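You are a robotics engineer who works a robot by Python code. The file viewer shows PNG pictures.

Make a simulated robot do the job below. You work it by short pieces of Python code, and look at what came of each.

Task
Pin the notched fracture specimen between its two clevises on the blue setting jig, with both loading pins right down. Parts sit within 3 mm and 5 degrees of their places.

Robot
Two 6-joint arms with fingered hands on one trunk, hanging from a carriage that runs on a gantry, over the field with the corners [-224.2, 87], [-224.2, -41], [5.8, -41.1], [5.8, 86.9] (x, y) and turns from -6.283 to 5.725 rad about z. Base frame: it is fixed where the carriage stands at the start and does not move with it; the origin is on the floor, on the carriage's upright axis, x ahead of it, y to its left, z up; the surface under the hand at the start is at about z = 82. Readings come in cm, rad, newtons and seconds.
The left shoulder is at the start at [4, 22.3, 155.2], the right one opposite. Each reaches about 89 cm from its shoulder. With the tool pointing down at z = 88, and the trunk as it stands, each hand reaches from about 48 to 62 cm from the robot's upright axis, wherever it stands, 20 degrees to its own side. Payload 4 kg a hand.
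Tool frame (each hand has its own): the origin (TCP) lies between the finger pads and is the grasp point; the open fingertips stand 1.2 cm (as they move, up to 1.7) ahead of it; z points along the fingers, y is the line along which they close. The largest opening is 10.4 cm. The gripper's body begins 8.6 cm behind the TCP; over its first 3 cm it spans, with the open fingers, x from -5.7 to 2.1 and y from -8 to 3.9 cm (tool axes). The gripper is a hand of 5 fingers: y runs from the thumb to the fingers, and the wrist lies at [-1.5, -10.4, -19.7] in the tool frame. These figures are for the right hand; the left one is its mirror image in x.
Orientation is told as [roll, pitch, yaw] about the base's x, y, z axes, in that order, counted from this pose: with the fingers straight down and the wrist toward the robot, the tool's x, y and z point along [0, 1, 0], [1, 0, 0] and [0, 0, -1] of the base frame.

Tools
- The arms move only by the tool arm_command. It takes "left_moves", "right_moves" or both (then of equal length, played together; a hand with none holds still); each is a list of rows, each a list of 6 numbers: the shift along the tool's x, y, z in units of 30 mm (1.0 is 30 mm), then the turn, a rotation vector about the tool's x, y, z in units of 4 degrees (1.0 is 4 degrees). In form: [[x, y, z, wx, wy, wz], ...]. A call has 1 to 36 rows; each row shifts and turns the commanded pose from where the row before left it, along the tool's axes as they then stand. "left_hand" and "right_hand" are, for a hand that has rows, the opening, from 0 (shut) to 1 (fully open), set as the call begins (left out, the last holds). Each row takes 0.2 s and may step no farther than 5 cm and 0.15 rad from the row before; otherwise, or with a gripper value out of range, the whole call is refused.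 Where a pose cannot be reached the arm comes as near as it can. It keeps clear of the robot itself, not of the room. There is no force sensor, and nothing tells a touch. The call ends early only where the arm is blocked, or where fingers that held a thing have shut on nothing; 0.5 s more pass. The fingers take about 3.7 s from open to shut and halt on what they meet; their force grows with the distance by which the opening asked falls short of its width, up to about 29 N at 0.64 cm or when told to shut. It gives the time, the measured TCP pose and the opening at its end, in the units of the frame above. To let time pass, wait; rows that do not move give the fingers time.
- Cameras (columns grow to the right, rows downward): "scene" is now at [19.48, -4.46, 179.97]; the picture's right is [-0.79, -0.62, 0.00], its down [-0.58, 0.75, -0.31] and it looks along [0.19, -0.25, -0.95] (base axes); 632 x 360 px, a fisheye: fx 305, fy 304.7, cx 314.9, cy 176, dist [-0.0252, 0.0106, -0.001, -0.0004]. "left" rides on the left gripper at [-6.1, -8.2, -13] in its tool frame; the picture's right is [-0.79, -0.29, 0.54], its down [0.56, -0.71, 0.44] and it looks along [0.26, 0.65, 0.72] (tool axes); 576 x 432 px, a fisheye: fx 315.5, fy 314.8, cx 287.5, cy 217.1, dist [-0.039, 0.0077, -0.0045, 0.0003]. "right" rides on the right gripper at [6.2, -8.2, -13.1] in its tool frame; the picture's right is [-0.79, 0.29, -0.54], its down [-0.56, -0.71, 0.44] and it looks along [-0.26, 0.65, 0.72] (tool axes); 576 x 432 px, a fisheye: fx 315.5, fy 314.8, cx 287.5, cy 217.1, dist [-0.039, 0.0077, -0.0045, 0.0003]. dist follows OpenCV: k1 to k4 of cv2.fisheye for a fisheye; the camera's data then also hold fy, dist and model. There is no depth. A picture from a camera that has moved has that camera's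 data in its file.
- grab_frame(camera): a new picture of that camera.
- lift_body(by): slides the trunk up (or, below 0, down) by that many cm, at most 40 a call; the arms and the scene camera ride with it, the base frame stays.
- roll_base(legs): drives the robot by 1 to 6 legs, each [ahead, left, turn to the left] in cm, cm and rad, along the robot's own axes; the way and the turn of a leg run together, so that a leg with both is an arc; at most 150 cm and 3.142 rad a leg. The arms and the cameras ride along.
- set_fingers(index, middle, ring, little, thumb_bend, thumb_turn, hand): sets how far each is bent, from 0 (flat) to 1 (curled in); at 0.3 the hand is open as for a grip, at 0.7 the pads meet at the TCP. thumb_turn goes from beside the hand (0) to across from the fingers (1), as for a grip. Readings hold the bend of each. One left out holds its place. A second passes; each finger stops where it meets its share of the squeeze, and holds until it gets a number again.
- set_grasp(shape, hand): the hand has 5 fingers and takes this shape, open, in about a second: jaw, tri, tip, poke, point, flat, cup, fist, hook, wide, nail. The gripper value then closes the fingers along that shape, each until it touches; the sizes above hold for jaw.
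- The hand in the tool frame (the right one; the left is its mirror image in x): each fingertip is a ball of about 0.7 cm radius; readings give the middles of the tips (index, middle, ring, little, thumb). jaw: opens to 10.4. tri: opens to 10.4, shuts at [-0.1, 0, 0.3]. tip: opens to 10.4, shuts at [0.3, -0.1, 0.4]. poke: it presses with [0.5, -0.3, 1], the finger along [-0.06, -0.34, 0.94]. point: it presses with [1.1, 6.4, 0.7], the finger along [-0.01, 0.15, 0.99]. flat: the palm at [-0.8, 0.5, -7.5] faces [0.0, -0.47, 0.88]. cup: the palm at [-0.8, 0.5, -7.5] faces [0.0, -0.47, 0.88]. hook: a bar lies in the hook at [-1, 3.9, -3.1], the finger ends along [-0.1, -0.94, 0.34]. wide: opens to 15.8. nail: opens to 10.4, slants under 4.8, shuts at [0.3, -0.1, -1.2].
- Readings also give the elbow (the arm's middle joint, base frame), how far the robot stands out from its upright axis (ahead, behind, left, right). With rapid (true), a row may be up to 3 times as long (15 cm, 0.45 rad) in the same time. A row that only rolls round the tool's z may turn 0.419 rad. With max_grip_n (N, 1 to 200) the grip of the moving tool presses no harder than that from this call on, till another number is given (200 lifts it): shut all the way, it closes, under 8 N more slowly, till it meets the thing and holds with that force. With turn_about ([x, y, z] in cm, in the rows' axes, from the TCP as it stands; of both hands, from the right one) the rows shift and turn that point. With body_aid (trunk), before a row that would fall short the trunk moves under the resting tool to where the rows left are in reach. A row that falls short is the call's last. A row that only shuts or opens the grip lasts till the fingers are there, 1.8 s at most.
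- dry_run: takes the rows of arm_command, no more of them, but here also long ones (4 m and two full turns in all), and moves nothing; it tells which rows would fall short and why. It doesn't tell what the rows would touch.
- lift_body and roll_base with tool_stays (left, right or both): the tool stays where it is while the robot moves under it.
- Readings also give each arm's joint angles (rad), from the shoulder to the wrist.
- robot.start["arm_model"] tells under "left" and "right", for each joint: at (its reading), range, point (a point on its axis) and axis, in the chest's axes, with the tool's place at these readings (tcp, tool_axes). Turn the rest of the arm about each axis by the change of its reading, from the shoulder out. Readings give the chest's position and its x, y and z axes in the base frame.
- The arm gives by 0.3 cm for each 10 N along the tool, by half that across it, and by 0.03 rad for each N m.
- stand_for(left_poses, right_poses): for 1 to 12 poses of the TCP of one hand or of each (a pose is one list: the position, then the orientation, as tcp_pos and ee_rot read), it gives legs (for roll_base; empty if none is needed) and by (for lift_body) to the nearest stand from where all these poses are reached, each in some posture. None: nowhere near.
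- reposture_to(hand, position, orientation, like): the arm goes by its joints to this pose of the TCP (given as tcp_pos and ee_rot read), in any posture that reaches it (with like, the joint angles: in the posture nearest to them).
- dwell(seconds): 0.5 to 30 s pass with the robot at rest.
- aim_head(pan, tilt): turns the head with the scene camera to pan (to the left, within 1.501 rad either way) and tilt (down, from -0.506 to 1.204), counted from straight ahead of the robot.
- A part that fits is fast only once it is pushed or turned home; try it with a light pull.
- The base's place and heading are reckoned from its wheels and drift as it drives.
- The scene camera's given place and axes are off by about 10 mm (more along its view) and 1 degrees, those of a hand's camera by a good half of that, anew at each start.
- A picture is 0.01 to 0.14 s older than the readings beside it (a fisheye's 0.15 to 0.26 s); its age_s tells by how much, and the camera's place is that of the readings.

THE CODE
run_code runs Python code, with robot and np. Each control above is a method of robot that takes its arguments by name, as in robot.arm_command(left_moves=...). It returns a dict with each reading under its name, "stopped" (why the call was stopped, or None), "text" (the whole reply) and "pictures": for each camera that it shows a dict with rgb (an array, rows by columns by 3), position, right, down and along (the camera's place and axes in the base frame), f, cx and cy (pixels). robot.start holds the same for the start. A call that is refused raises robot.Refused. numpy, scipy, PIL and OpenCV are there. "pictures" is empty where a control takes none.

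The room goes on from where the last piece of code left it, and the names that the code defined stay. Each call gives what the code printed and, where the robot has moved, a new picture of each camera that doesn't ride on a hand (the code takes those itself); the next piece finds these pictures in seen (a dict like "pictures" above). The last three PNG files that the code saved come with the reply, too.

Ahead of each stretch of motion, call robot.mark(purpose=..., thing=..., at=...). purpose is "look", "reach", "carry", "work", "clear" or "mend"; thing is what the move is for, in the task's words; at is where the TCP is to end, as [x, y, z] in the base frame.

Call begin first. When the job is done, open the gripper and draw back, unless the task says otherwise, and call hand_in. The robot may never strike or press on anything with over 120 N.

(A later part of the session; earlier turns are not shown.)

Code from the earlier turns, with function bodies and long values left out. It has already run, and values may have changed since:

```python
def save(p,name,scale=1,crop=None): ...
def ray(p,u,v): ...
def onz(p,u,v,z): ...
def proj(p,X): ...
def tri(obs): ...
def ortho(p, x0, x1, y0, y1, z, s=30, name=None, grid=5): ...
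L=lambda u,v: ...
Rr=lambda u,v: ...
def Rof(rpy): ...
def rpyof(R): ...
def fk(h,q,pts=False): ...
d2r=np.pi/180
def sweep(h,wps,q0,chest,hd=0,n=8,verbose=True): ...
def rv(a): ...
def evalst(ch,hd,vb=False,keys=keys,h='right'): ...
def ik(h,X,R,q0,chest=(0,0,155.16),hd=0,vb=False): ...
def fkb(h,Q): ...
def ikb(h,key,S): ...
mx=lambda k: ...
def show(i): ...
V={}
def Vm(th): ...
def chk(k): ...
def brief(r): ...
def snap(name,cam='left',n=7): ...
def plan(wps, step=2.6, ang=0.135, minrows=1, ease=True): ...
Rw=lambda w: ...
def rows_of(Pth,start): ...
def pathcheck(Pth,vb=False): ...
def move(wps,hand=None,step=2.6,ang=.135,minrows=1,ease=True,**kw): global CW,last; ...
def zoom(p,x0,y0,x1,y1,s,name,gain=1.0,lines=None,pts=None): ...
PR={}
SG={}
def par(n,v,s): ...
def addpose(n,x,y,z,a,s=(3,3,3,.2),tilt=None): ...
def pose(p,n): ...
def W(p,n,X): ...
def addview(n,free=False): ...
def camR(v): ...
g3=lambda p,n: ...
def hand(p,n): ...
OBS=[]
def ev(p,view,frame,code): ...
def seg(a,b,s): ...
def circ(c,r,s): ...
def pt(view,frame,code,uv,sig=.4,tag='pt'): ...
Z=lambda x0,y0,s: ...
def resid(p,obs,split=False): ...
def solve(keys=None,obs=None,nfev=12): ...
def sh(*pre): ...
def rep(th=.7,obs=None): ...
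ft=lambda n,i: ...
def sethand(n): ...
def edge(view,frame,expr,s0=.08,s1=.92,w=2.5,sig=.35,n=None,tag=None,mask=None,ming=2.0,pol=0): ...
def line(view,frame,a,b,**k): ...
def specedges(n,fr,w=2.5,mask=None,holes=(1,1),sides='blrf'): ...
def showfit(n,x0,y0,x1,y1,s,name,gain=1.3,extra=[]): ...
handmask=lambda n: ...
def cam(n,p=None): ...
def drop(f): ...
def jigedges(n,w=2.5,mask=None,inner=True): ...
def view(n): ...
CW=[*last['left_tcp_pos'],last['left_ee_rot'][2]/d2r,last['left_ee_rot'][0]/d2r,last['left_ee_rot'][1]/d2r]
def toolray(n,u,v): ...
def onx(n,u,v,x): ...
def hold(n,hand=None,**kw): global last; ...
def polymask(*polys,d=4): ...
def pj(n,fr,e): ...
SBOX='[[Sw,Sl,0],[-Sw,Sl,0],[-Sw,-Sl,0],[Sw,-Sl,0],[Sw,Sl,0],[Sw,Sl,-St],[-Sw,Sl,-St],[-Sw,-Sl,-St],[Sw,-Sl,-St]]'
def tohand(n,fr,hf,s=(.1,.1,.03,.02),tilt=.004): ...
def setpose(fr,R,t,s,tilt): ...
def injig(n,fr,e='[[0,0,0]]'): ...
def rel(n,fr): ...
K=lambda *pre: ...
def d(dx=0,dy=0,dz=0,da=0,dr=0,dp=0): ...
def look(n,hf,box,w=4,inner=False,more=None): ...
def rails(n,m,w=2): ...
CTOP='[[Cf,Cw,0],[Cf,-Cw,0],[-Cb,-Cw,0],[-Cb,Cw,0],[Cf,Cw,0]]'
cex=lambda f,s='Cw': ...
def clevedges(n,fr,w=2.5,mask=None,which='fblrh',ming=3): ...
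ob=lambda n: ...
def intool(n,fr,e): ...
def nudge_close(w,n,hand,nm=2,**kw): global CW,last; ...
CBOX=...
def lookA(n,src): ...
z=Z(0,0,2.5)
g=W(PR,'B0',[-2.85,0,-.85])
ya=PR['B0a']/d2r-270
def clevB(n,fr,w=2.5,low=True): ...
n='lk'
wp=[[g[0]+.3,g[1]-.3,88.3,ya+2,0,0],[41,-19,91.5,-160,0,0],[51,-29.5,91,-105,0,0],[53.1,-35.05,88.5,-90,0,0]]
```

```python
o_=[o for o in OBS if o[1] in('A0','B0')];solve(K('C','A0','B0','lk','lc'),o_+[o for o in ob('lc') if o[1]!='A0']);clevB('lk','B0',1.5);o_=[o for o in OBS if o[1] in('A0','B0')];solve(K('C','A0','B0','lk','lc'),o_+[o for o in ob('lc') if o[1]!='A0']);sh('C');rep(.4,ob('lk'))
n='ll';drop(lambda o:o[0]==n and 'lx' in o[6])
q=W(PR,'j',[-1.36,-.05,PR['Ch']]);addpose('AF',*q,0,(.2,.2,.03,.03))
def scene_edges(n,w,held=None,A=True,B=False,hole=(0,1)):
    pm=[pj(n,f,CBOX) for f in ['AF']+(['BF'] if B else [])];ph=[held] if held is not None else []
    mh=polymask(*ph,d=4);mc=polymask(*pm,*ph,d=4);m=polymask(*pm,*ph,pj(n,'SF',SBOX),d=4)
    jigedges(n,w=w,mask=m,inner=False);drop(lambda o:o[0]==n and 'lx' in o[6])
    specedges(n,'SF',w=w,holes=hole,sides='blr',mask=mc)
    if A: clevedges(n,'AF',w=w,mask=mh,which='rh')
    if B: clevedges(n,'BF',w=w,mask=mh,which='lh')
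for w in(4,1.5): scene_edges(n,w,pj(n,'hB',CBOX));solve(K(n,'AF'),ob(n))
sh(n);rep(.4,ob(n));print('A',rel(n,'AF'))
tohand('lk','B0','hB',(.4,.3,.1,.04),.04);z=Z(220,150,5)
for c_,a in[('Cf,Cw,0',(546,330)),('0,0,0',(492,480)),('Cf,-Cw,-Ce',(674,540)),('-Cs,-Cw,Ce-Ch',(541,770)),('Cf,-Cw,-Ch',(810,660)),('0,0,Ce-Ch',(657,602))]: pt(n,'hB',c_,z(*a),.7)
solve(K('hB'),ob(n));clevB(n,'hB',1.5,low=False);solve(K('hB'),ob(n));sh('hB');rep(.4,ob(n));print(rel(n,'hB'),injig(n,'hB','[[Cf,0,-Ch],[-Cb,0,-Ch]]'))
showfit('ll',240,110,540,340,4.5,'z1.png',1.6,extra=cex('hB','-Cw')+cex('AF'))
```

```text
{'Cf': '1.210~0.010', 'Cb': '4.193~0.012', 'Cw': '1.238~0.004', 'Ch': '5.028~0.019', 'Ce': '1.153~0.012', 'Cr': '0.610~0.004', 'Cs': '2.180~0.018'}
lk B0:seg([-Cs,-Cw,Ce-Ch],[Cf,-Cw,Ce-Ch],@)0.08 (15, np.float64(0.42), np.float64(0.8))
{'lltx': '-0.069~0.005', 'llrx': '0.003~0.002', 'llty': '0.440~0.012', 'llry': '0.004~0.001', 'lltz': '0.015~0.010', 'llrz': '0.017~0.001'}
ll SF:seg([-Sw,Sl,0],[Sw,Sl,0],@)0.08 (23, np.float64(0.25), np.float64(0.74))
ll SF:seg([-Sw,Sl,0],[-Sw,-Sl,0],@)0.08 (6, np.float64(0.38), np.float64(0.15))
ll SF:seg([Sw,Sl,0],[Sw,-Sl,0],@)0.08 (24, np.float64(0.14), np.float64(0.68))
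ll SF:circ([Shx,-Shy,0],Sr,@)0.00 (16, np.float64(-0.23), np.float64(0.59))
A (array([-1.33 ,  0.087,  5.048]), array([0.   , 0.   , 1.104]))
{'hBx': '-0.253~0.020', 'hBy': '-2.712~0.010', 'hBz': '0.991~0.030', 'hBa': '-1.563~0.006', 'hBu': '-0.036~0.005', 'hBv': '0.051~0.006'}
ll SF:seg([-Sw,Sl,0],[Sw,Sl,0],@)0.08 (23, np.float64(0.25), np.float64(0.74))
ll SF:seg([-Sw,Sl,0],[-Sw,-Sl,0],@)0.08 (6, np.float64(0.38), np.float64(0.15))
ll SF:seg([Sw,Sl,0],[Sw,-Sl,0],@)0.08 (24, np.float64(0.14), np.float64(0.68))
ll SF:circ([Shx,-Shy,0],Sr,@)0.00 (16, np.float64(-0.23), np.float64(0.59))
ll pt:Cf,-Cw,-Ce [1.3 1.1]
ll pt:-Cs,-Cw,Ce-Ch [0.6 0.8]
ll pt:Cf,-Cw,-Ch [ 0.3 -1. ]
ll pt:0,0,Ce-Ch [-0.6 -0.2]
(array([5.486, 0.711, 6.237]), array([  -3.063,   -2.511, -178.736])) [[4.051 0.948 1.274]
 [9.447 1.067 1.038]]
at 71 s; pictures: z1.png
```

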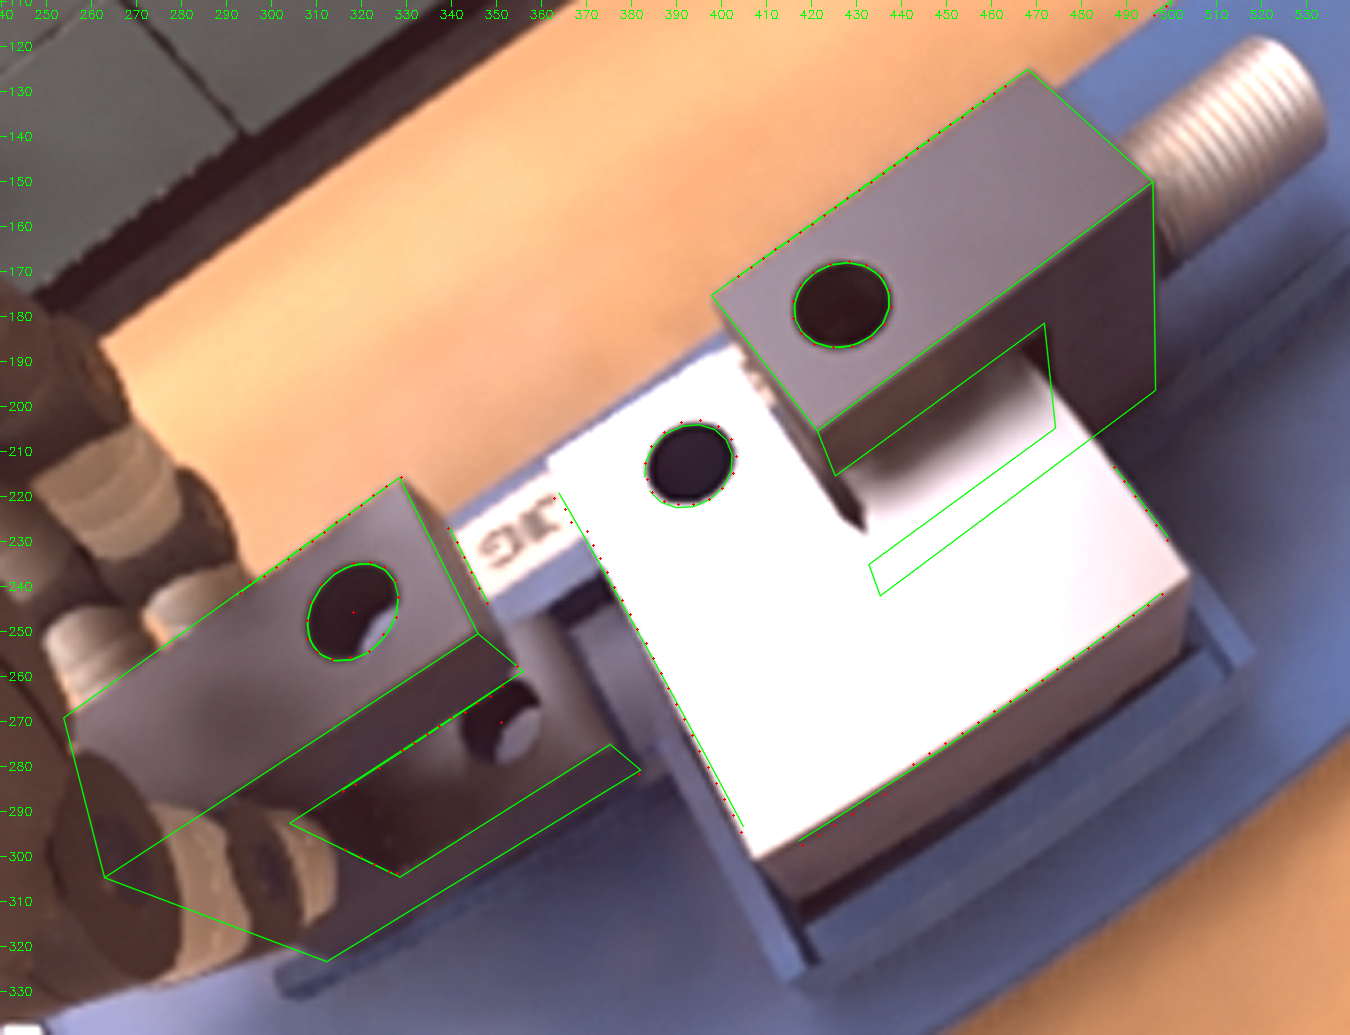

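```python
n='ll';drop(lambda o:o[0]==n and o[1] in('SF','j'))
for k in K('ll'): PR[k]=0.
JE=[('j',e) for e in['seg([-pl,py0,0],[pl,py0,0],np.linspace(0,1,30))','seg([-pl,py1,0],[pl,py1,0],np.linspace(0,1,30))','seg([pl,py0,0],[pl,py1,0],np.linspace(0,1,30))','seg([-pl,py0,0],[-pl,py1,0],np.linspace(0,1,30))','seg([-rl,co,rh],[rl,co,rh],np.linspace(0,1,30))','[[so,wf,wh],[so,bo,wh],[0,bo,wh],[-so,bo,wh],[-so,wf,wh]]','[[lx,ly1,0],[2,ly1,0],[2,ly0,0],[lx,ly0,0]]']]
showfit('ll',230,80,576,425,4,'z1.png',1.6,extra=JE+[('SF',SBOX)])
```

```text
at 71 s; pictures: z1.png
```

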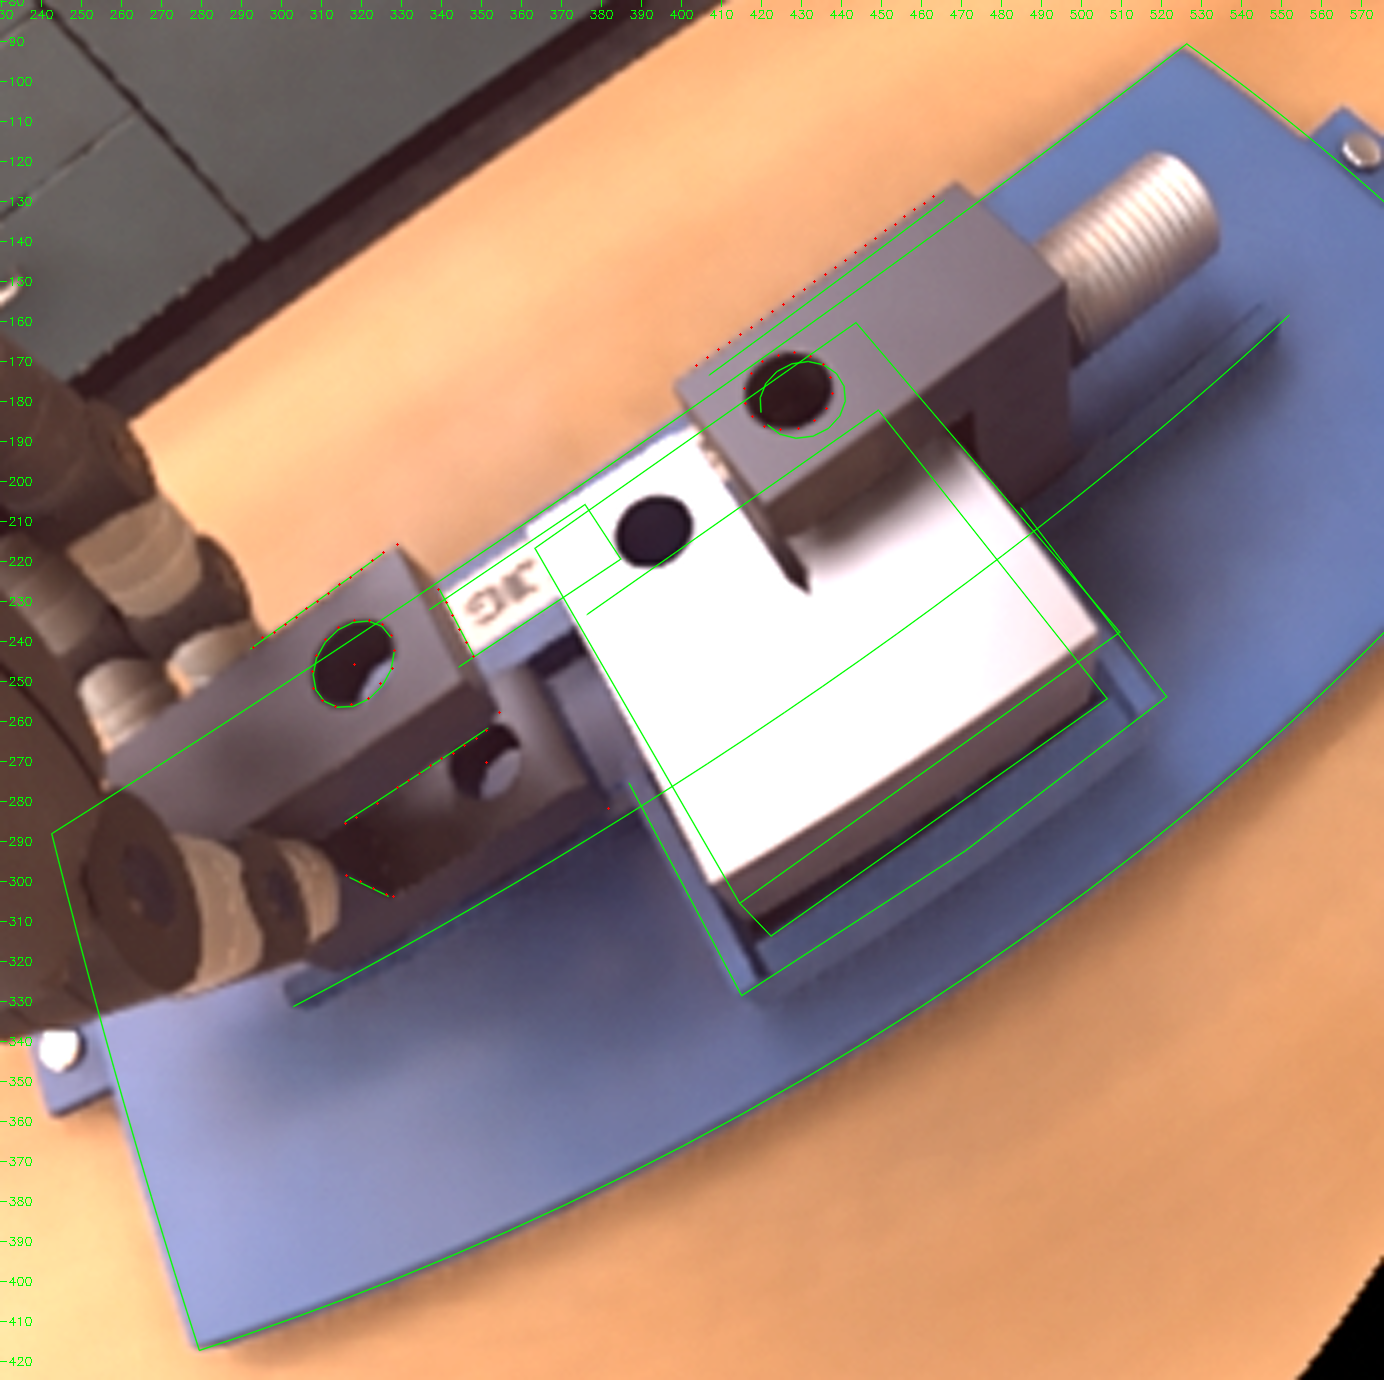

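```python
def jig2(n,w,m):
    jigedges(n,w=w,mask=m,inner=False);drop(lambda o:o[0]==n and 'lx' in o[6]);hm_=handmask(n)
    line(n,'j','-pl,py1,-pt','pl,py1,-pt',w=w,mask=m|hm_,s0=.02,s1=.98,ming=8)
    line(n,'j','so,3,wh','so,bo,wh',w=w,mask=hm_,ming=2)
par('pt',1.15,.2)
for v in('l9','lb','la','lf'):
    line(v,'j','-pl,py1,-pt','pl,py1,-pt',w=2,mask=handmask(v),s0=.02,s1=.98,ming=8)
solve(['pt'],[o for o in OBS if '-pt' in o[6]]);sh('pt');rep(.2,[o for o in OBS if '-pt' in o[6]])
m=polymask(pj(n,'hB',CBOX),pj(n,'AF',CBOX),d=3)
z=Z(230,80,4);pt(n,'j','wi,bo,wh',z(760,976),.6);pt(n,'j','-wi,bo,wh',z(1137,716),.7);pt(n,'j','-so,bo,wh',z(1158,697),.6)
for w in(3,1.5): jig2(n,w,m);line(n,'j','0.5,py0,0','5,py0,0',w=w,ming=8,pol=0);solve(K(n),[o for o in ob(n) if o[1]=='j'])
sh(n);rep(.3,[o for o in ob(n) if o[1]=='j'])
addpose('SG',PR['SFx'],PR['SFy']-.2,PR['SFz'],0,(.4,.4,.04,.04),.004)
for w in(4,1.5): specedges(n,'SG',w=w,holes=(0,1),sides='blr',mask=m);solve(K('SG'),ob(n))
solve(K('AF'),ob(n));rep(.3,ob(n))
print('S',rel(n,'SG'),injig(n,'SG','[[-Shx,-Shy,0],[Shx,-Shy,0]]'));print('A',rel(n,'AF'));print('B',rel(n,'hB'),injig(n,'hB','[[Cf,0,-Ch],[-Cb,0,-Ch]]'))
showfit('ll',230,80,576,425,4,'z1.png',1.3);zoom(V['ll'],340,150,530,340,7,'z2.png',1.15)
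```

```text
{'pt': '0.905~0.023'}
l9 j:seg([-pl,py1,-pt],[pl,py1,-pt],@)0.02 (24, np.float64(-0.01), np.float64(0.25))
lb j:seg([-pl,py1,-pt],[pl,py1,-pt],@)0.02 (24, np.float64(-0.31), np.float64(0.76))
la j:seg([-pl,py1,-pt],[pl,py1,-pt],@)0.02 (24, np.float64(-0.12), np.float64(0.38))
{'lltx': '-0.062~0.007', 'llrx': '-0.001~0.002', 'llty': '0.031~0.013', 'llry': '0.005~0.001', 'lltz': '-0.065~0.010', 'llrz': '-0.002~0.001'}
ll pt:wi,bo,wh [0.2 0.9]
ll pt:-wi,bo,wh [ 0.8 -0.8]
ll pt:-so,bo,wh [ 0.7 -0.3]
ll pt:Cf,Cw,0 [-0.5  0.1]
ll pt:Cf,-Cw,-Ce [1.3 1.1]
ll pt:-Cs,-Cw,Ce-Ch [0.6 0.8]
ll pt:Cf,-Cw,-Ch [ 0.3 -1. ]
ll pt:0,0,Ce-Ch [-0.6 -0.2]
ll hB:circ([0,0,0],Cr,@)0.00 (16, np.float64(-0.11), np.float64(0.3))
ll hB:seg([-Cs,-Cw,-Ce],[Cf,-Cw,-Ce],@)0.08 (12, np.float64(-0.22), np.float64(0.3))
ll pt:wi,bo,wh [0.2 0.9]
ll pt:-wi,bo,wh [ 0.8 -0.8]
ll pt:-so,bo,wh [ 0.7 -0.3]
ll SG:circ([Shx,-Shy,0],Sr,@)0.00 (16, np.float64(-0.35), np.float64(0.21))
S (array([-0.03 ,  1.615,  3.782]), array([ 0.179,  0.154, -2.207])) [[-1.477 -0.202  3.78 ]
 [ 1.273 -0.308  3.773]]
A (array([-1.313, -0.093,  5.048]), array([0.   , 0.   , 0.063]))
B (array([5.499, 0.358, 6.158]), array([  -2.815,   -2.558, -179.823])) [[4.065 0.601 1.195]
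 [9.462 0.617 0.954]]
at 71 s; pictures: z1.png, z2.png
```

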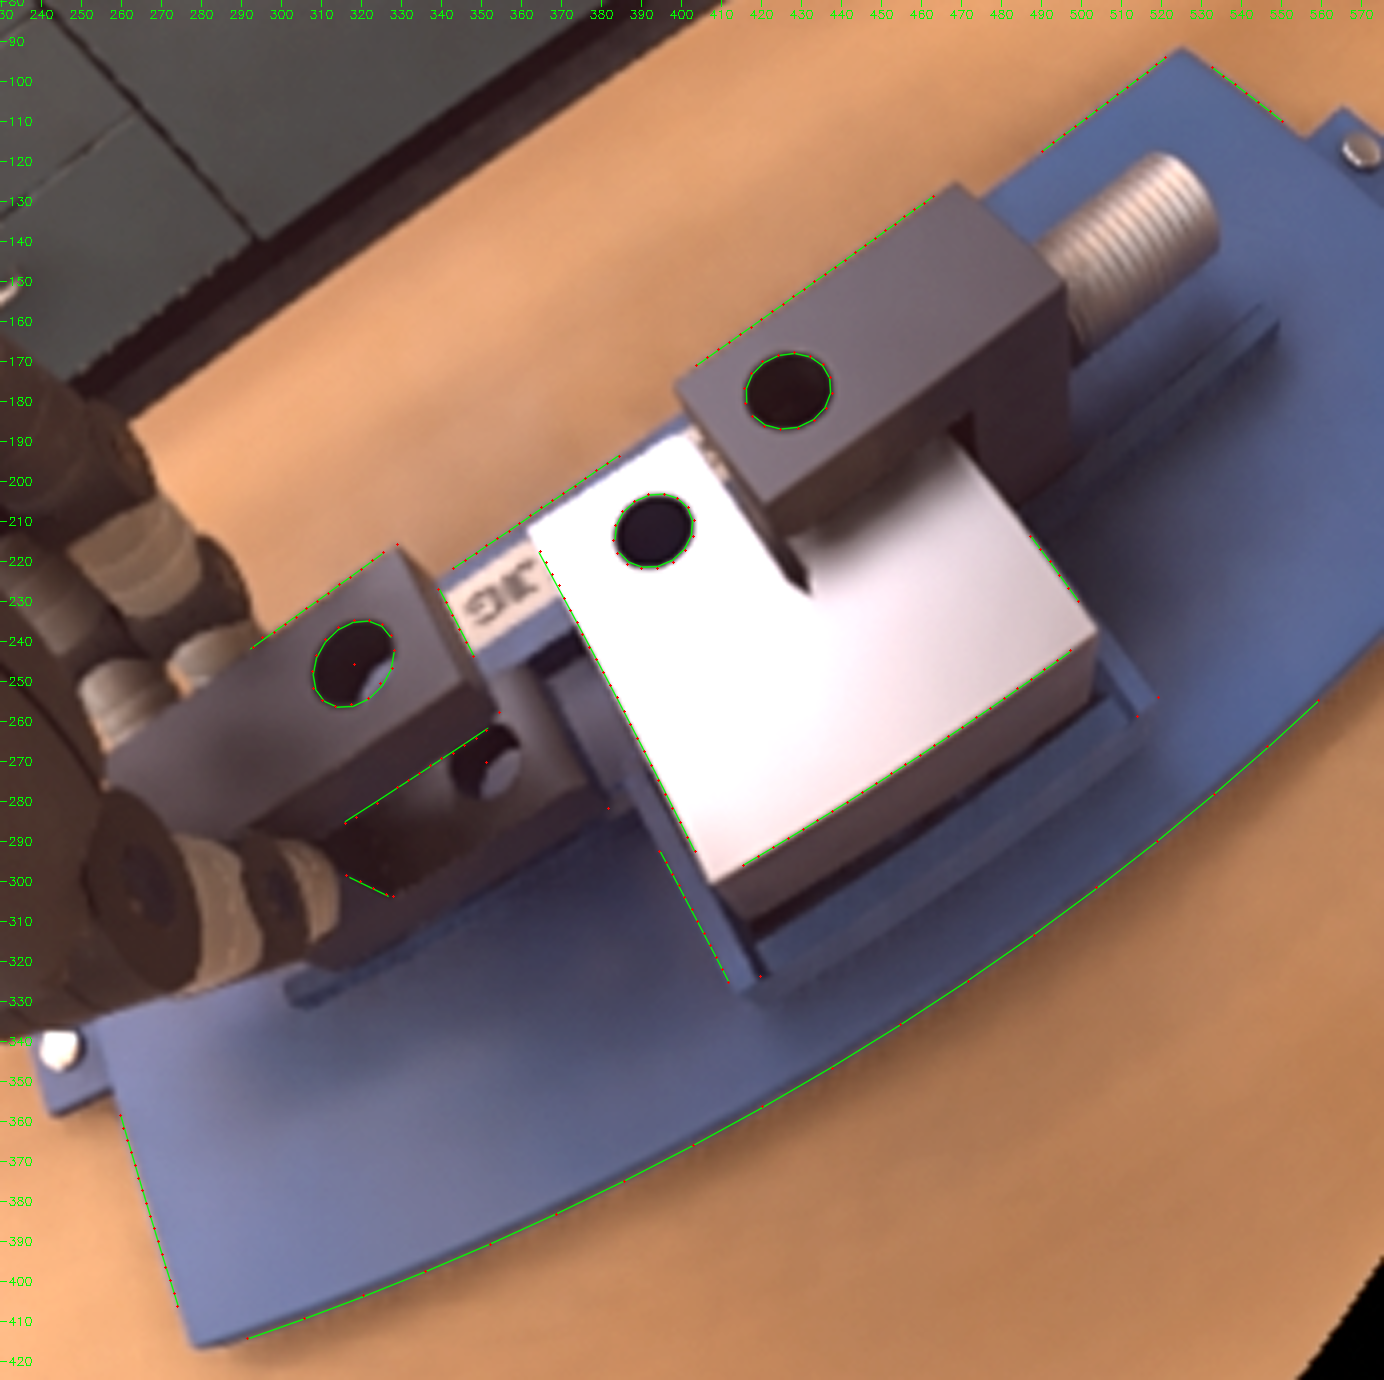

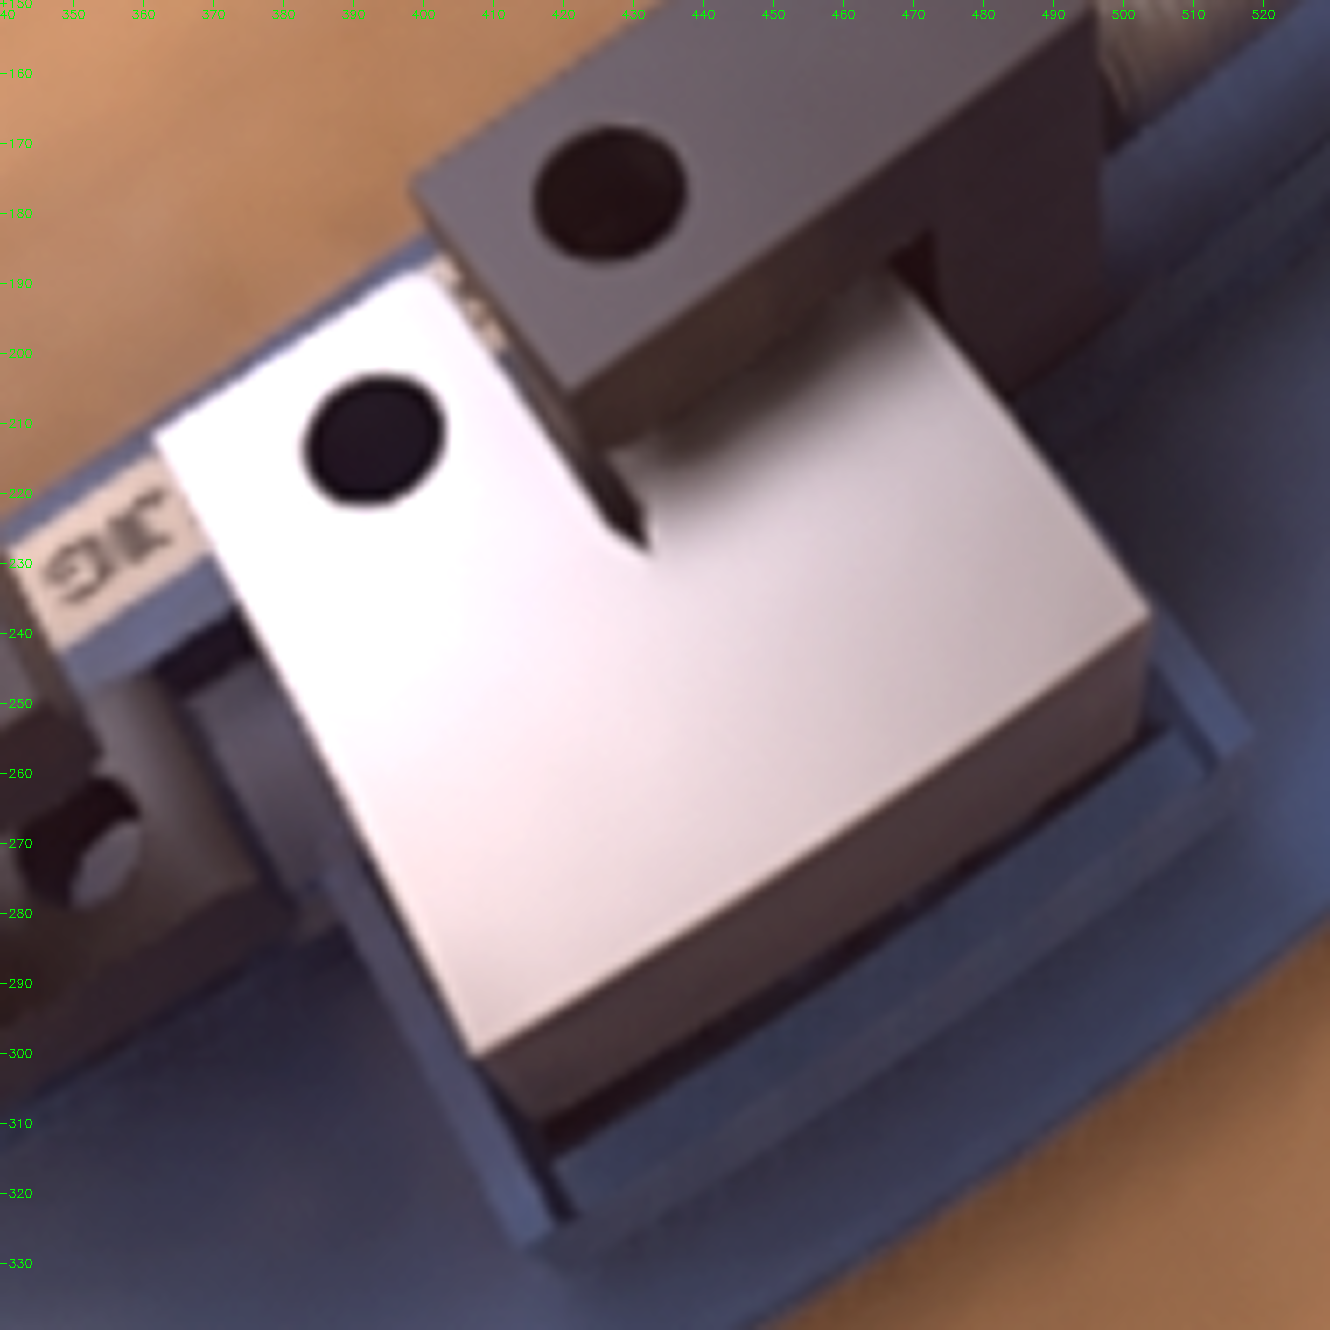

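```python
for v in('lg','lh','li'):
    drop(lambda o:o[0]==v and o[1]=='SF');m=polymask(pj(v,'hA2',CBOX),pj(v,'SF',SBOX),d=3)
    line(v,'j','-pl,py1,-pt','pl,py1,-pt',w=2,mask=m|handmask(v),s0=.02,s1=.98,ming=8)
    if v!='lg':
        z=Z(170,130,4.5);pt(v,'j','-wi,bo,wh',z(*{'lh':(667,1120),'li':(680,1112)}[v]),.5)
    solve(K(v),ob(v));addpose('ST',PR['SFx'],PR['SFy'],PR['jz']+3.78,0,(.4,.4,.02,.04))
    specedges(v,'ST',w=2.5,holes=(0,1),sides='blr',mask=polymask(pj(v,'hA2',CBOX),d=3));solve(K('ST'),ob(v));print(v,rel(v,'ST'),rel(v,'hA2'));drop(lambda o:o[1]=='ST')
v='lb';addpose('ST',PR['SFx'],PR['SFy'],PR['jz']+3.78,0,(.4,.4,.02,.04));specedges(v,'ST',w=2.5,holes=(1,0),sides='bl');solve(K('ST'),ob(v));print(v,rel(v,'ST'));drop(lambda o:o[1]=='ST')
showfit('lj',170,315,310,432,8,'z1.png',1.5,extra=JE+[('SF',SBOX),('AF',CTOP)])
a=V['lg']['rgb'];b=V['lh']['rgb'];c_=V['li']['rgb']
save(np.clip(1.3*np.concatenate([a[280:430,160:300],b[280:430,200:340],c_[280:430,200:340]],1),0,255).astype(np.uint8),'z2.png',4)
```

```text
lg (array([-0.017,  1.869,  3.802]), array([0.   , 0.   , 0.007])) (array([-5.114, -0.09 ,  5.192]), array([ 0.474, -0.561,  0.286]))
lh (array([0.063, 1.86 , 3.779]), array([ 0.   ,  0.   , -0.099])) (array([-1.498, -0.093,  5.058]), array([ 0.378, -0.502,  0.236]))
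li (array([0.057, 1.857, 3.781]), array([ 0.   ,  0.   , -0.088])) (array([-1.299, -0.07 ,  5.044]), array([ 0.339, -0.346,  0.272]))
lb (array([-0.034,  1.862,  3.785]), array([0.   , 0.   , 0.147]))
at 71 s; pictures: z1.png, z2.png
```

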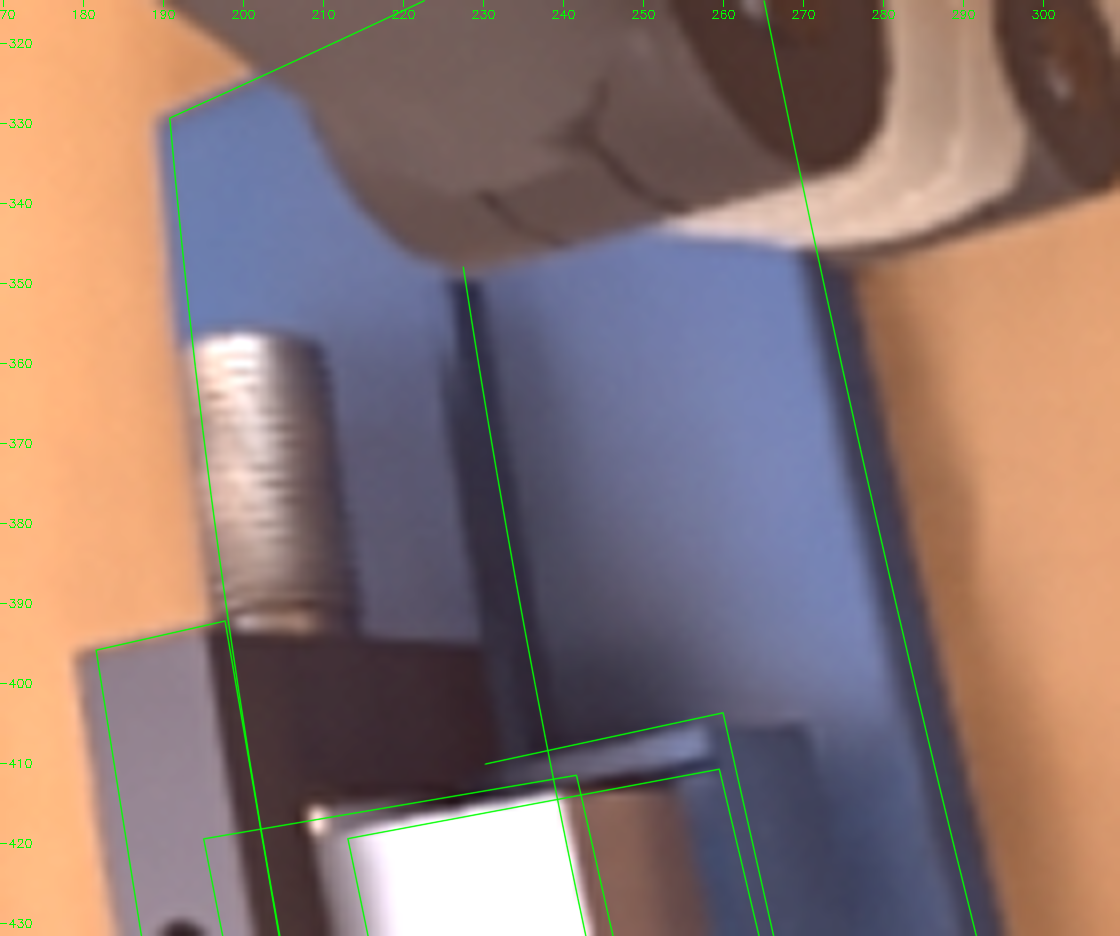

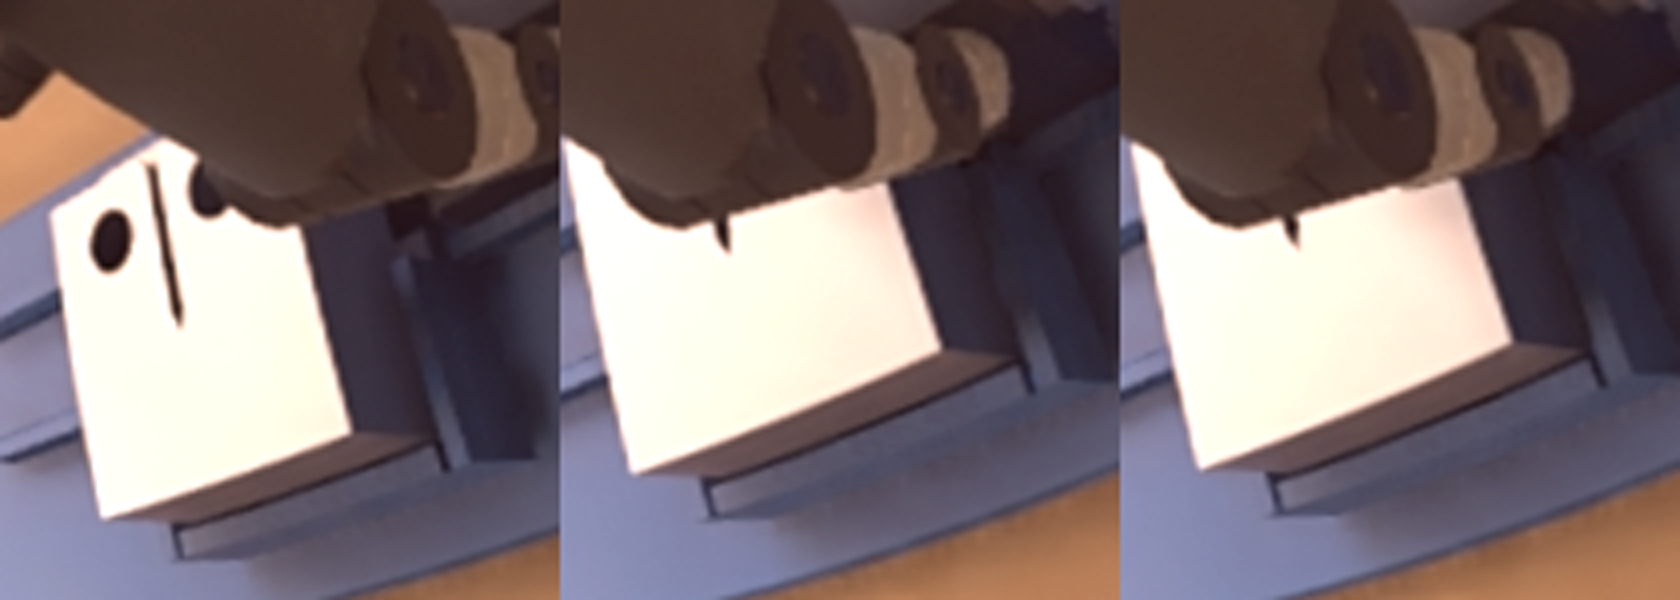

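```python
n='ll';drop(lambda o:o[0]==n and o[1]=='hB' and o[6].startswith('pt'))
clevB(n,'hB',1.5,low=False)
edge(n,'hB','circ([0,0,Ce-Ch],Cr,@)',.55,1.1,n=12,w=1.5);line(n,'hB','Cf,.8,-Ch','Cf,-Cw,-Ch',w=1.5);line(n,'hB','-1.8,-Cw,0','Cf,-Cw,0',w=1.5);line(n,'hB','-.5,-Cw,Ce-Ch','Cf,-Cw,Ce-Ch',w=1.5,ming=1.5)
solve(K('hB'),ob(n));sh('hB');rep(.3,[o for o in ob(n) if o[1]=='hB']);print('B',rel(n,'hB'),injig(n,'hB','[[Cf,0,-Ch],[-Cb,0,-Ch]]'))
showfit('ll',250,205,400,340,8,'z1.png',2.5);zoom(V[n],250,205,400,340,8,'z2.png',2.8)
def aim(n,fr,Rt,tt):
    # commanded pose that brings frame fr (held, as seen in view n) to jig-frame pose Rt, tt
    q=ev(PR,n,fr,'[[0,0,0],[1,0,0],[0,1,0],[0,0,1]]');R=(q[1:]-q[0]).T;Rj,tj=pose(PR,'j');D=Rj@Rt@R.T;Rh,th=hand(PR,n)
    t=Rj@np.array(tt)+tj+D@(th-q[0]);e=rpyof(D@Rw(CW))/d2r;y=CW[3]+(e[2]-CW[3]+180)%360-180
    return [*(np.array(CW[:3])+t-th),y,e[0],e[1]]
RB=rv(np.array([0,0,np.pi]));print(CW,aim(n,'hB',RB,[5.4,-.02,6.05]))
```

```text
{'hBx': '-0.221~0.016', 'hBy': '-2.698~0.009', 'hBz': '0.968~0.025', 'hBa': '-1.562~0.005', 'hBu': '-0.048~0.002', 'hBv': '0.062~0.002'}
ll hB:seg([-Cs,-Cw,-Ce],[Cf,-Cw,-Ce],@)0.08 (14, np.float64(-0.54), np.float64(0.38))
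ll hB:seg([-1.8,-Cw,0],[Cf,-Cw,0],@)0.08 (16, np.float64(0.24), np.float64(0.2))
ll hB:seg([-.5,-Cw,Ce-Ch],[Cf,-Cw,Ce-Ch],@)0.08 (7, np.float64(0.26), np.float64(0.32))
B (array([5.512, 0.326, 6.134]), array([  -3.456,   -3.227, -179.743])) [[4.02  0.623 1.192]
 [9.414 0.647 0.888]]
[np.float64(53.10000000000001), np.float64(-35.05), np.float64(88.5), np.float64(-90.0), np.float64(0.0), np.float64(0.0)] [np.float64(53.03750276896886), np.float64(-35.45837300814114), np.float64(88.58496746614448), np.float64(-90.25748905970619), np.float64(3.2350566597608994), np.float64(-3.448583298728455)]
at 71 s; pictures: z1.png, z2.png
```

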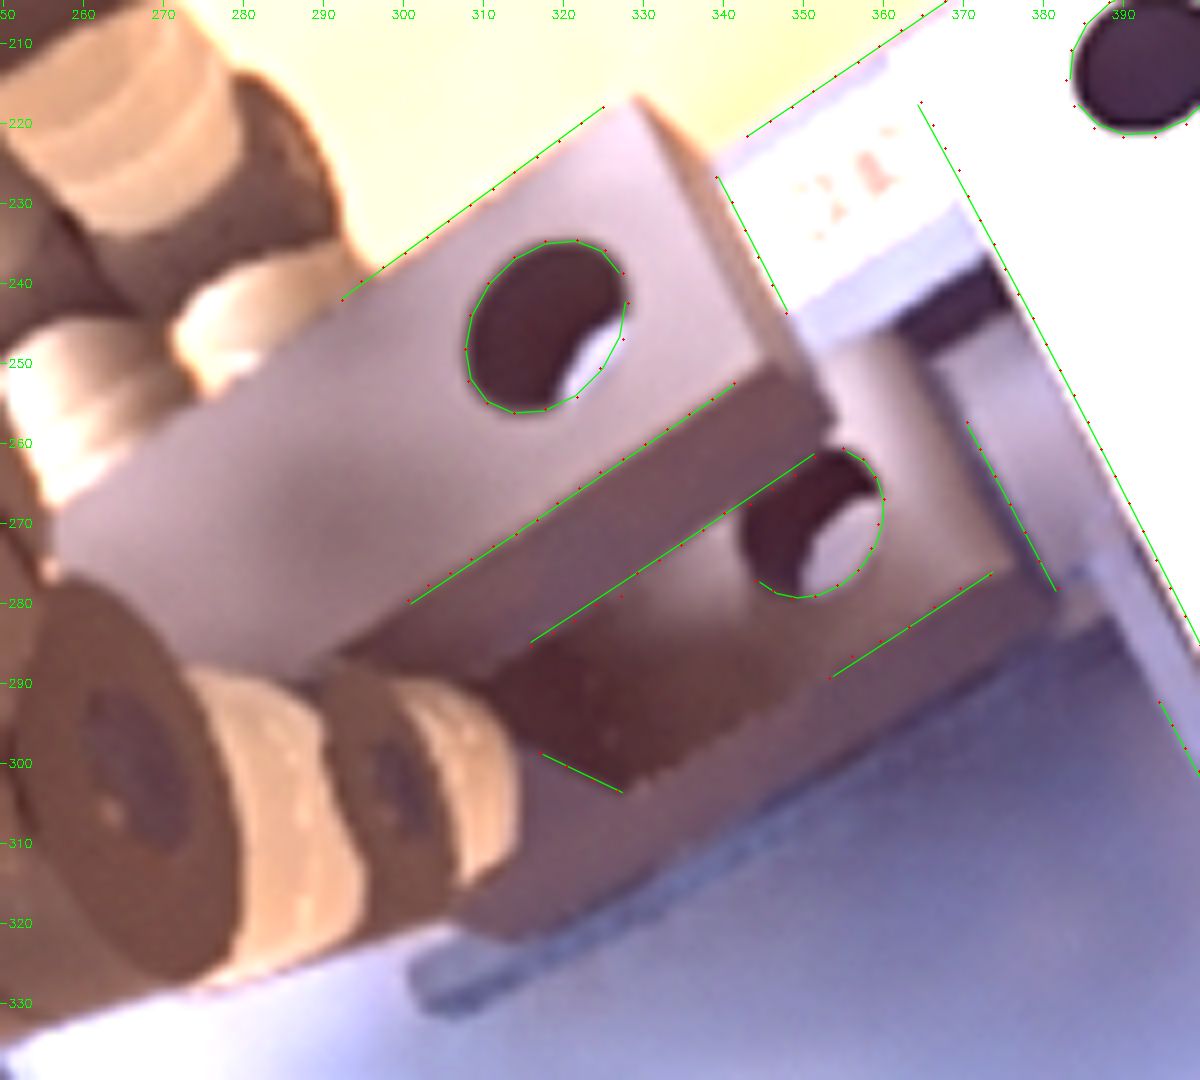

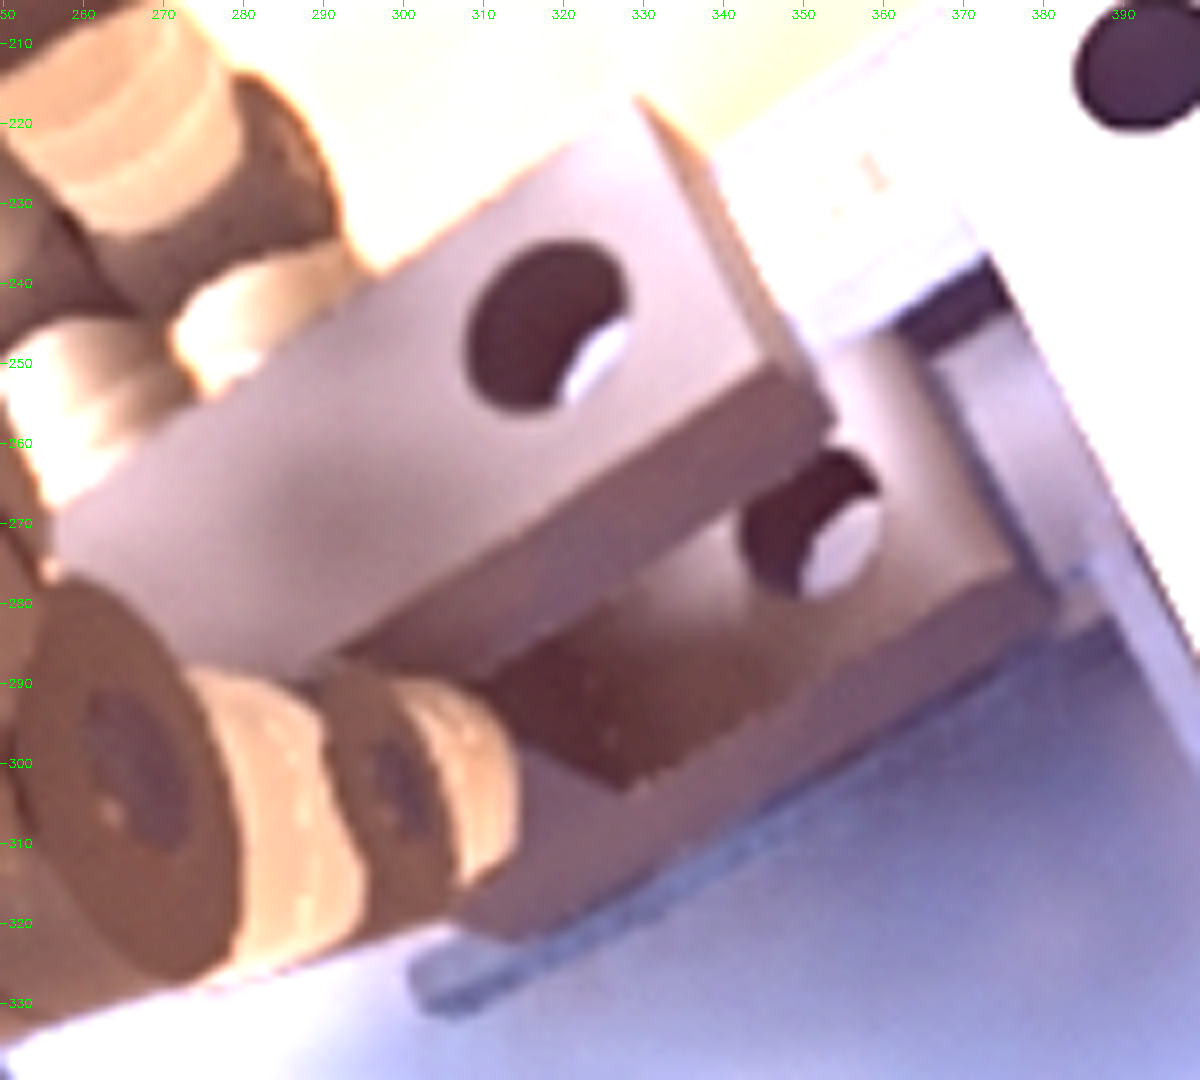

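```python
r=move([aim('ll','hB',RB,[5.3,-.02,6.1])],step=.3,ang=.04)
def lookB(n,src,dst,low=True):
    view(n);m=polymask(pj(n,src,CBOX),pj(n,'AF',CBOX),d=3);m2=m|polymask(pj(n,'SG',SBOX),d=2)
    for w in(4,1.5): jig2(n,w,m2);solve(K(n),ob(n))
    for w in(3,1.5): specedges(n,'SG',w=w,holes=(0,1),sides='blr',mask=m);clevedges(n,'AF',w=w,mask=polymask(pj(n,src,CBOX),d=3),which='rh');solve(K(n),ob(n))
    sh(n);R,t=pose(PR,src);setpose(dst,R,t,(.1,.1,.05,.02),.02)
    for w in(2.5,1.5):
        line(n,dst,'-1.3,Cw,0','Cf,Cw,0',w=w);edge(n,dst,'circ([0,0,0],Cr,@)',0,.94,n=16,w=w);line(n,dst,'-1.8,-Cw,0','Cf,-Cw,0',w=w)
        if low: edge(n,dst,'circ([0,0,Ce-Ch],Cr,@)',.55,1.1,n=12,w=w);line(n,dst,'Cf,Cw,-Ce','Cf,-.3,-Ce',w=w)
        solve(K(dst),ob(n))
    sh(dst);rep(.45,ob(n));print('B',rel(n,dst),injig(n,dst,'[[Cf,0,-Ch],[-Cb,0,-Ch]]'))
    showfit(n,240,110,540,360,4.5,'z1.png',1.6)
lookB('lm','hB','hC')
```

```text
{'n': 5, 'err': np.float64(0.01), 'margin': np.float64(0.88), 'sing': np.float64(0.71), 'maxstep': np.float64(0.03)} [ 52.94 -35.46  88.63 -90.26   3.24  -3.45]
{'stopped': None, 'time': 72.5, 'left_tcp_pos': [52.82, -35.53, 88.44], 'left_ee_rot': [0.055, -0.06, -1.576], 'left_finger_gap': 1.65, 'left_bend': [0.64, 0.64, 1.0, 1.0, 0.6, 1.0], 'left_fingertips': [[-0.66, 1.59, 0.45], [1.01, 1.53, 0.37], [2.69, -0.37, -6.62], [4.3, -0.74, -7.09], [-0.11, -1.99, 0.29]], 'left_joint angles': [-0.143, 0.482, 0.0, 1.321, 1.145, -0.71, -1.1], 'chest position': [-2.25, -25.97, 155.1]}
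{'lmtx': '0.106~0.003', 'lmrx': '-0.003~0.001', 'lmty': '0.099~0.006', 'lmry': '0.003~0.001', 'lmtz': '0.068~0.008', 'lmrz': '-0.003~0.001'}
{'hCx': '-0.206~0.019', 'hCy': '-2.648~0.010', 'hCz': '0.922~0.029', 'hCa': '-1.572~0.006', 'hCu': '-0.054~0.003', 'hCv': '0.068~0.003'}
B (array([ 5.477, -0.073,  6.106]), array([ -0.347,  -0.119, 179.699])) [[ 4.256 -0.036  1.081]
 [ 9.659 -0.065  1.07 ]]
at 73 s; pictures: scene, z1.png
```

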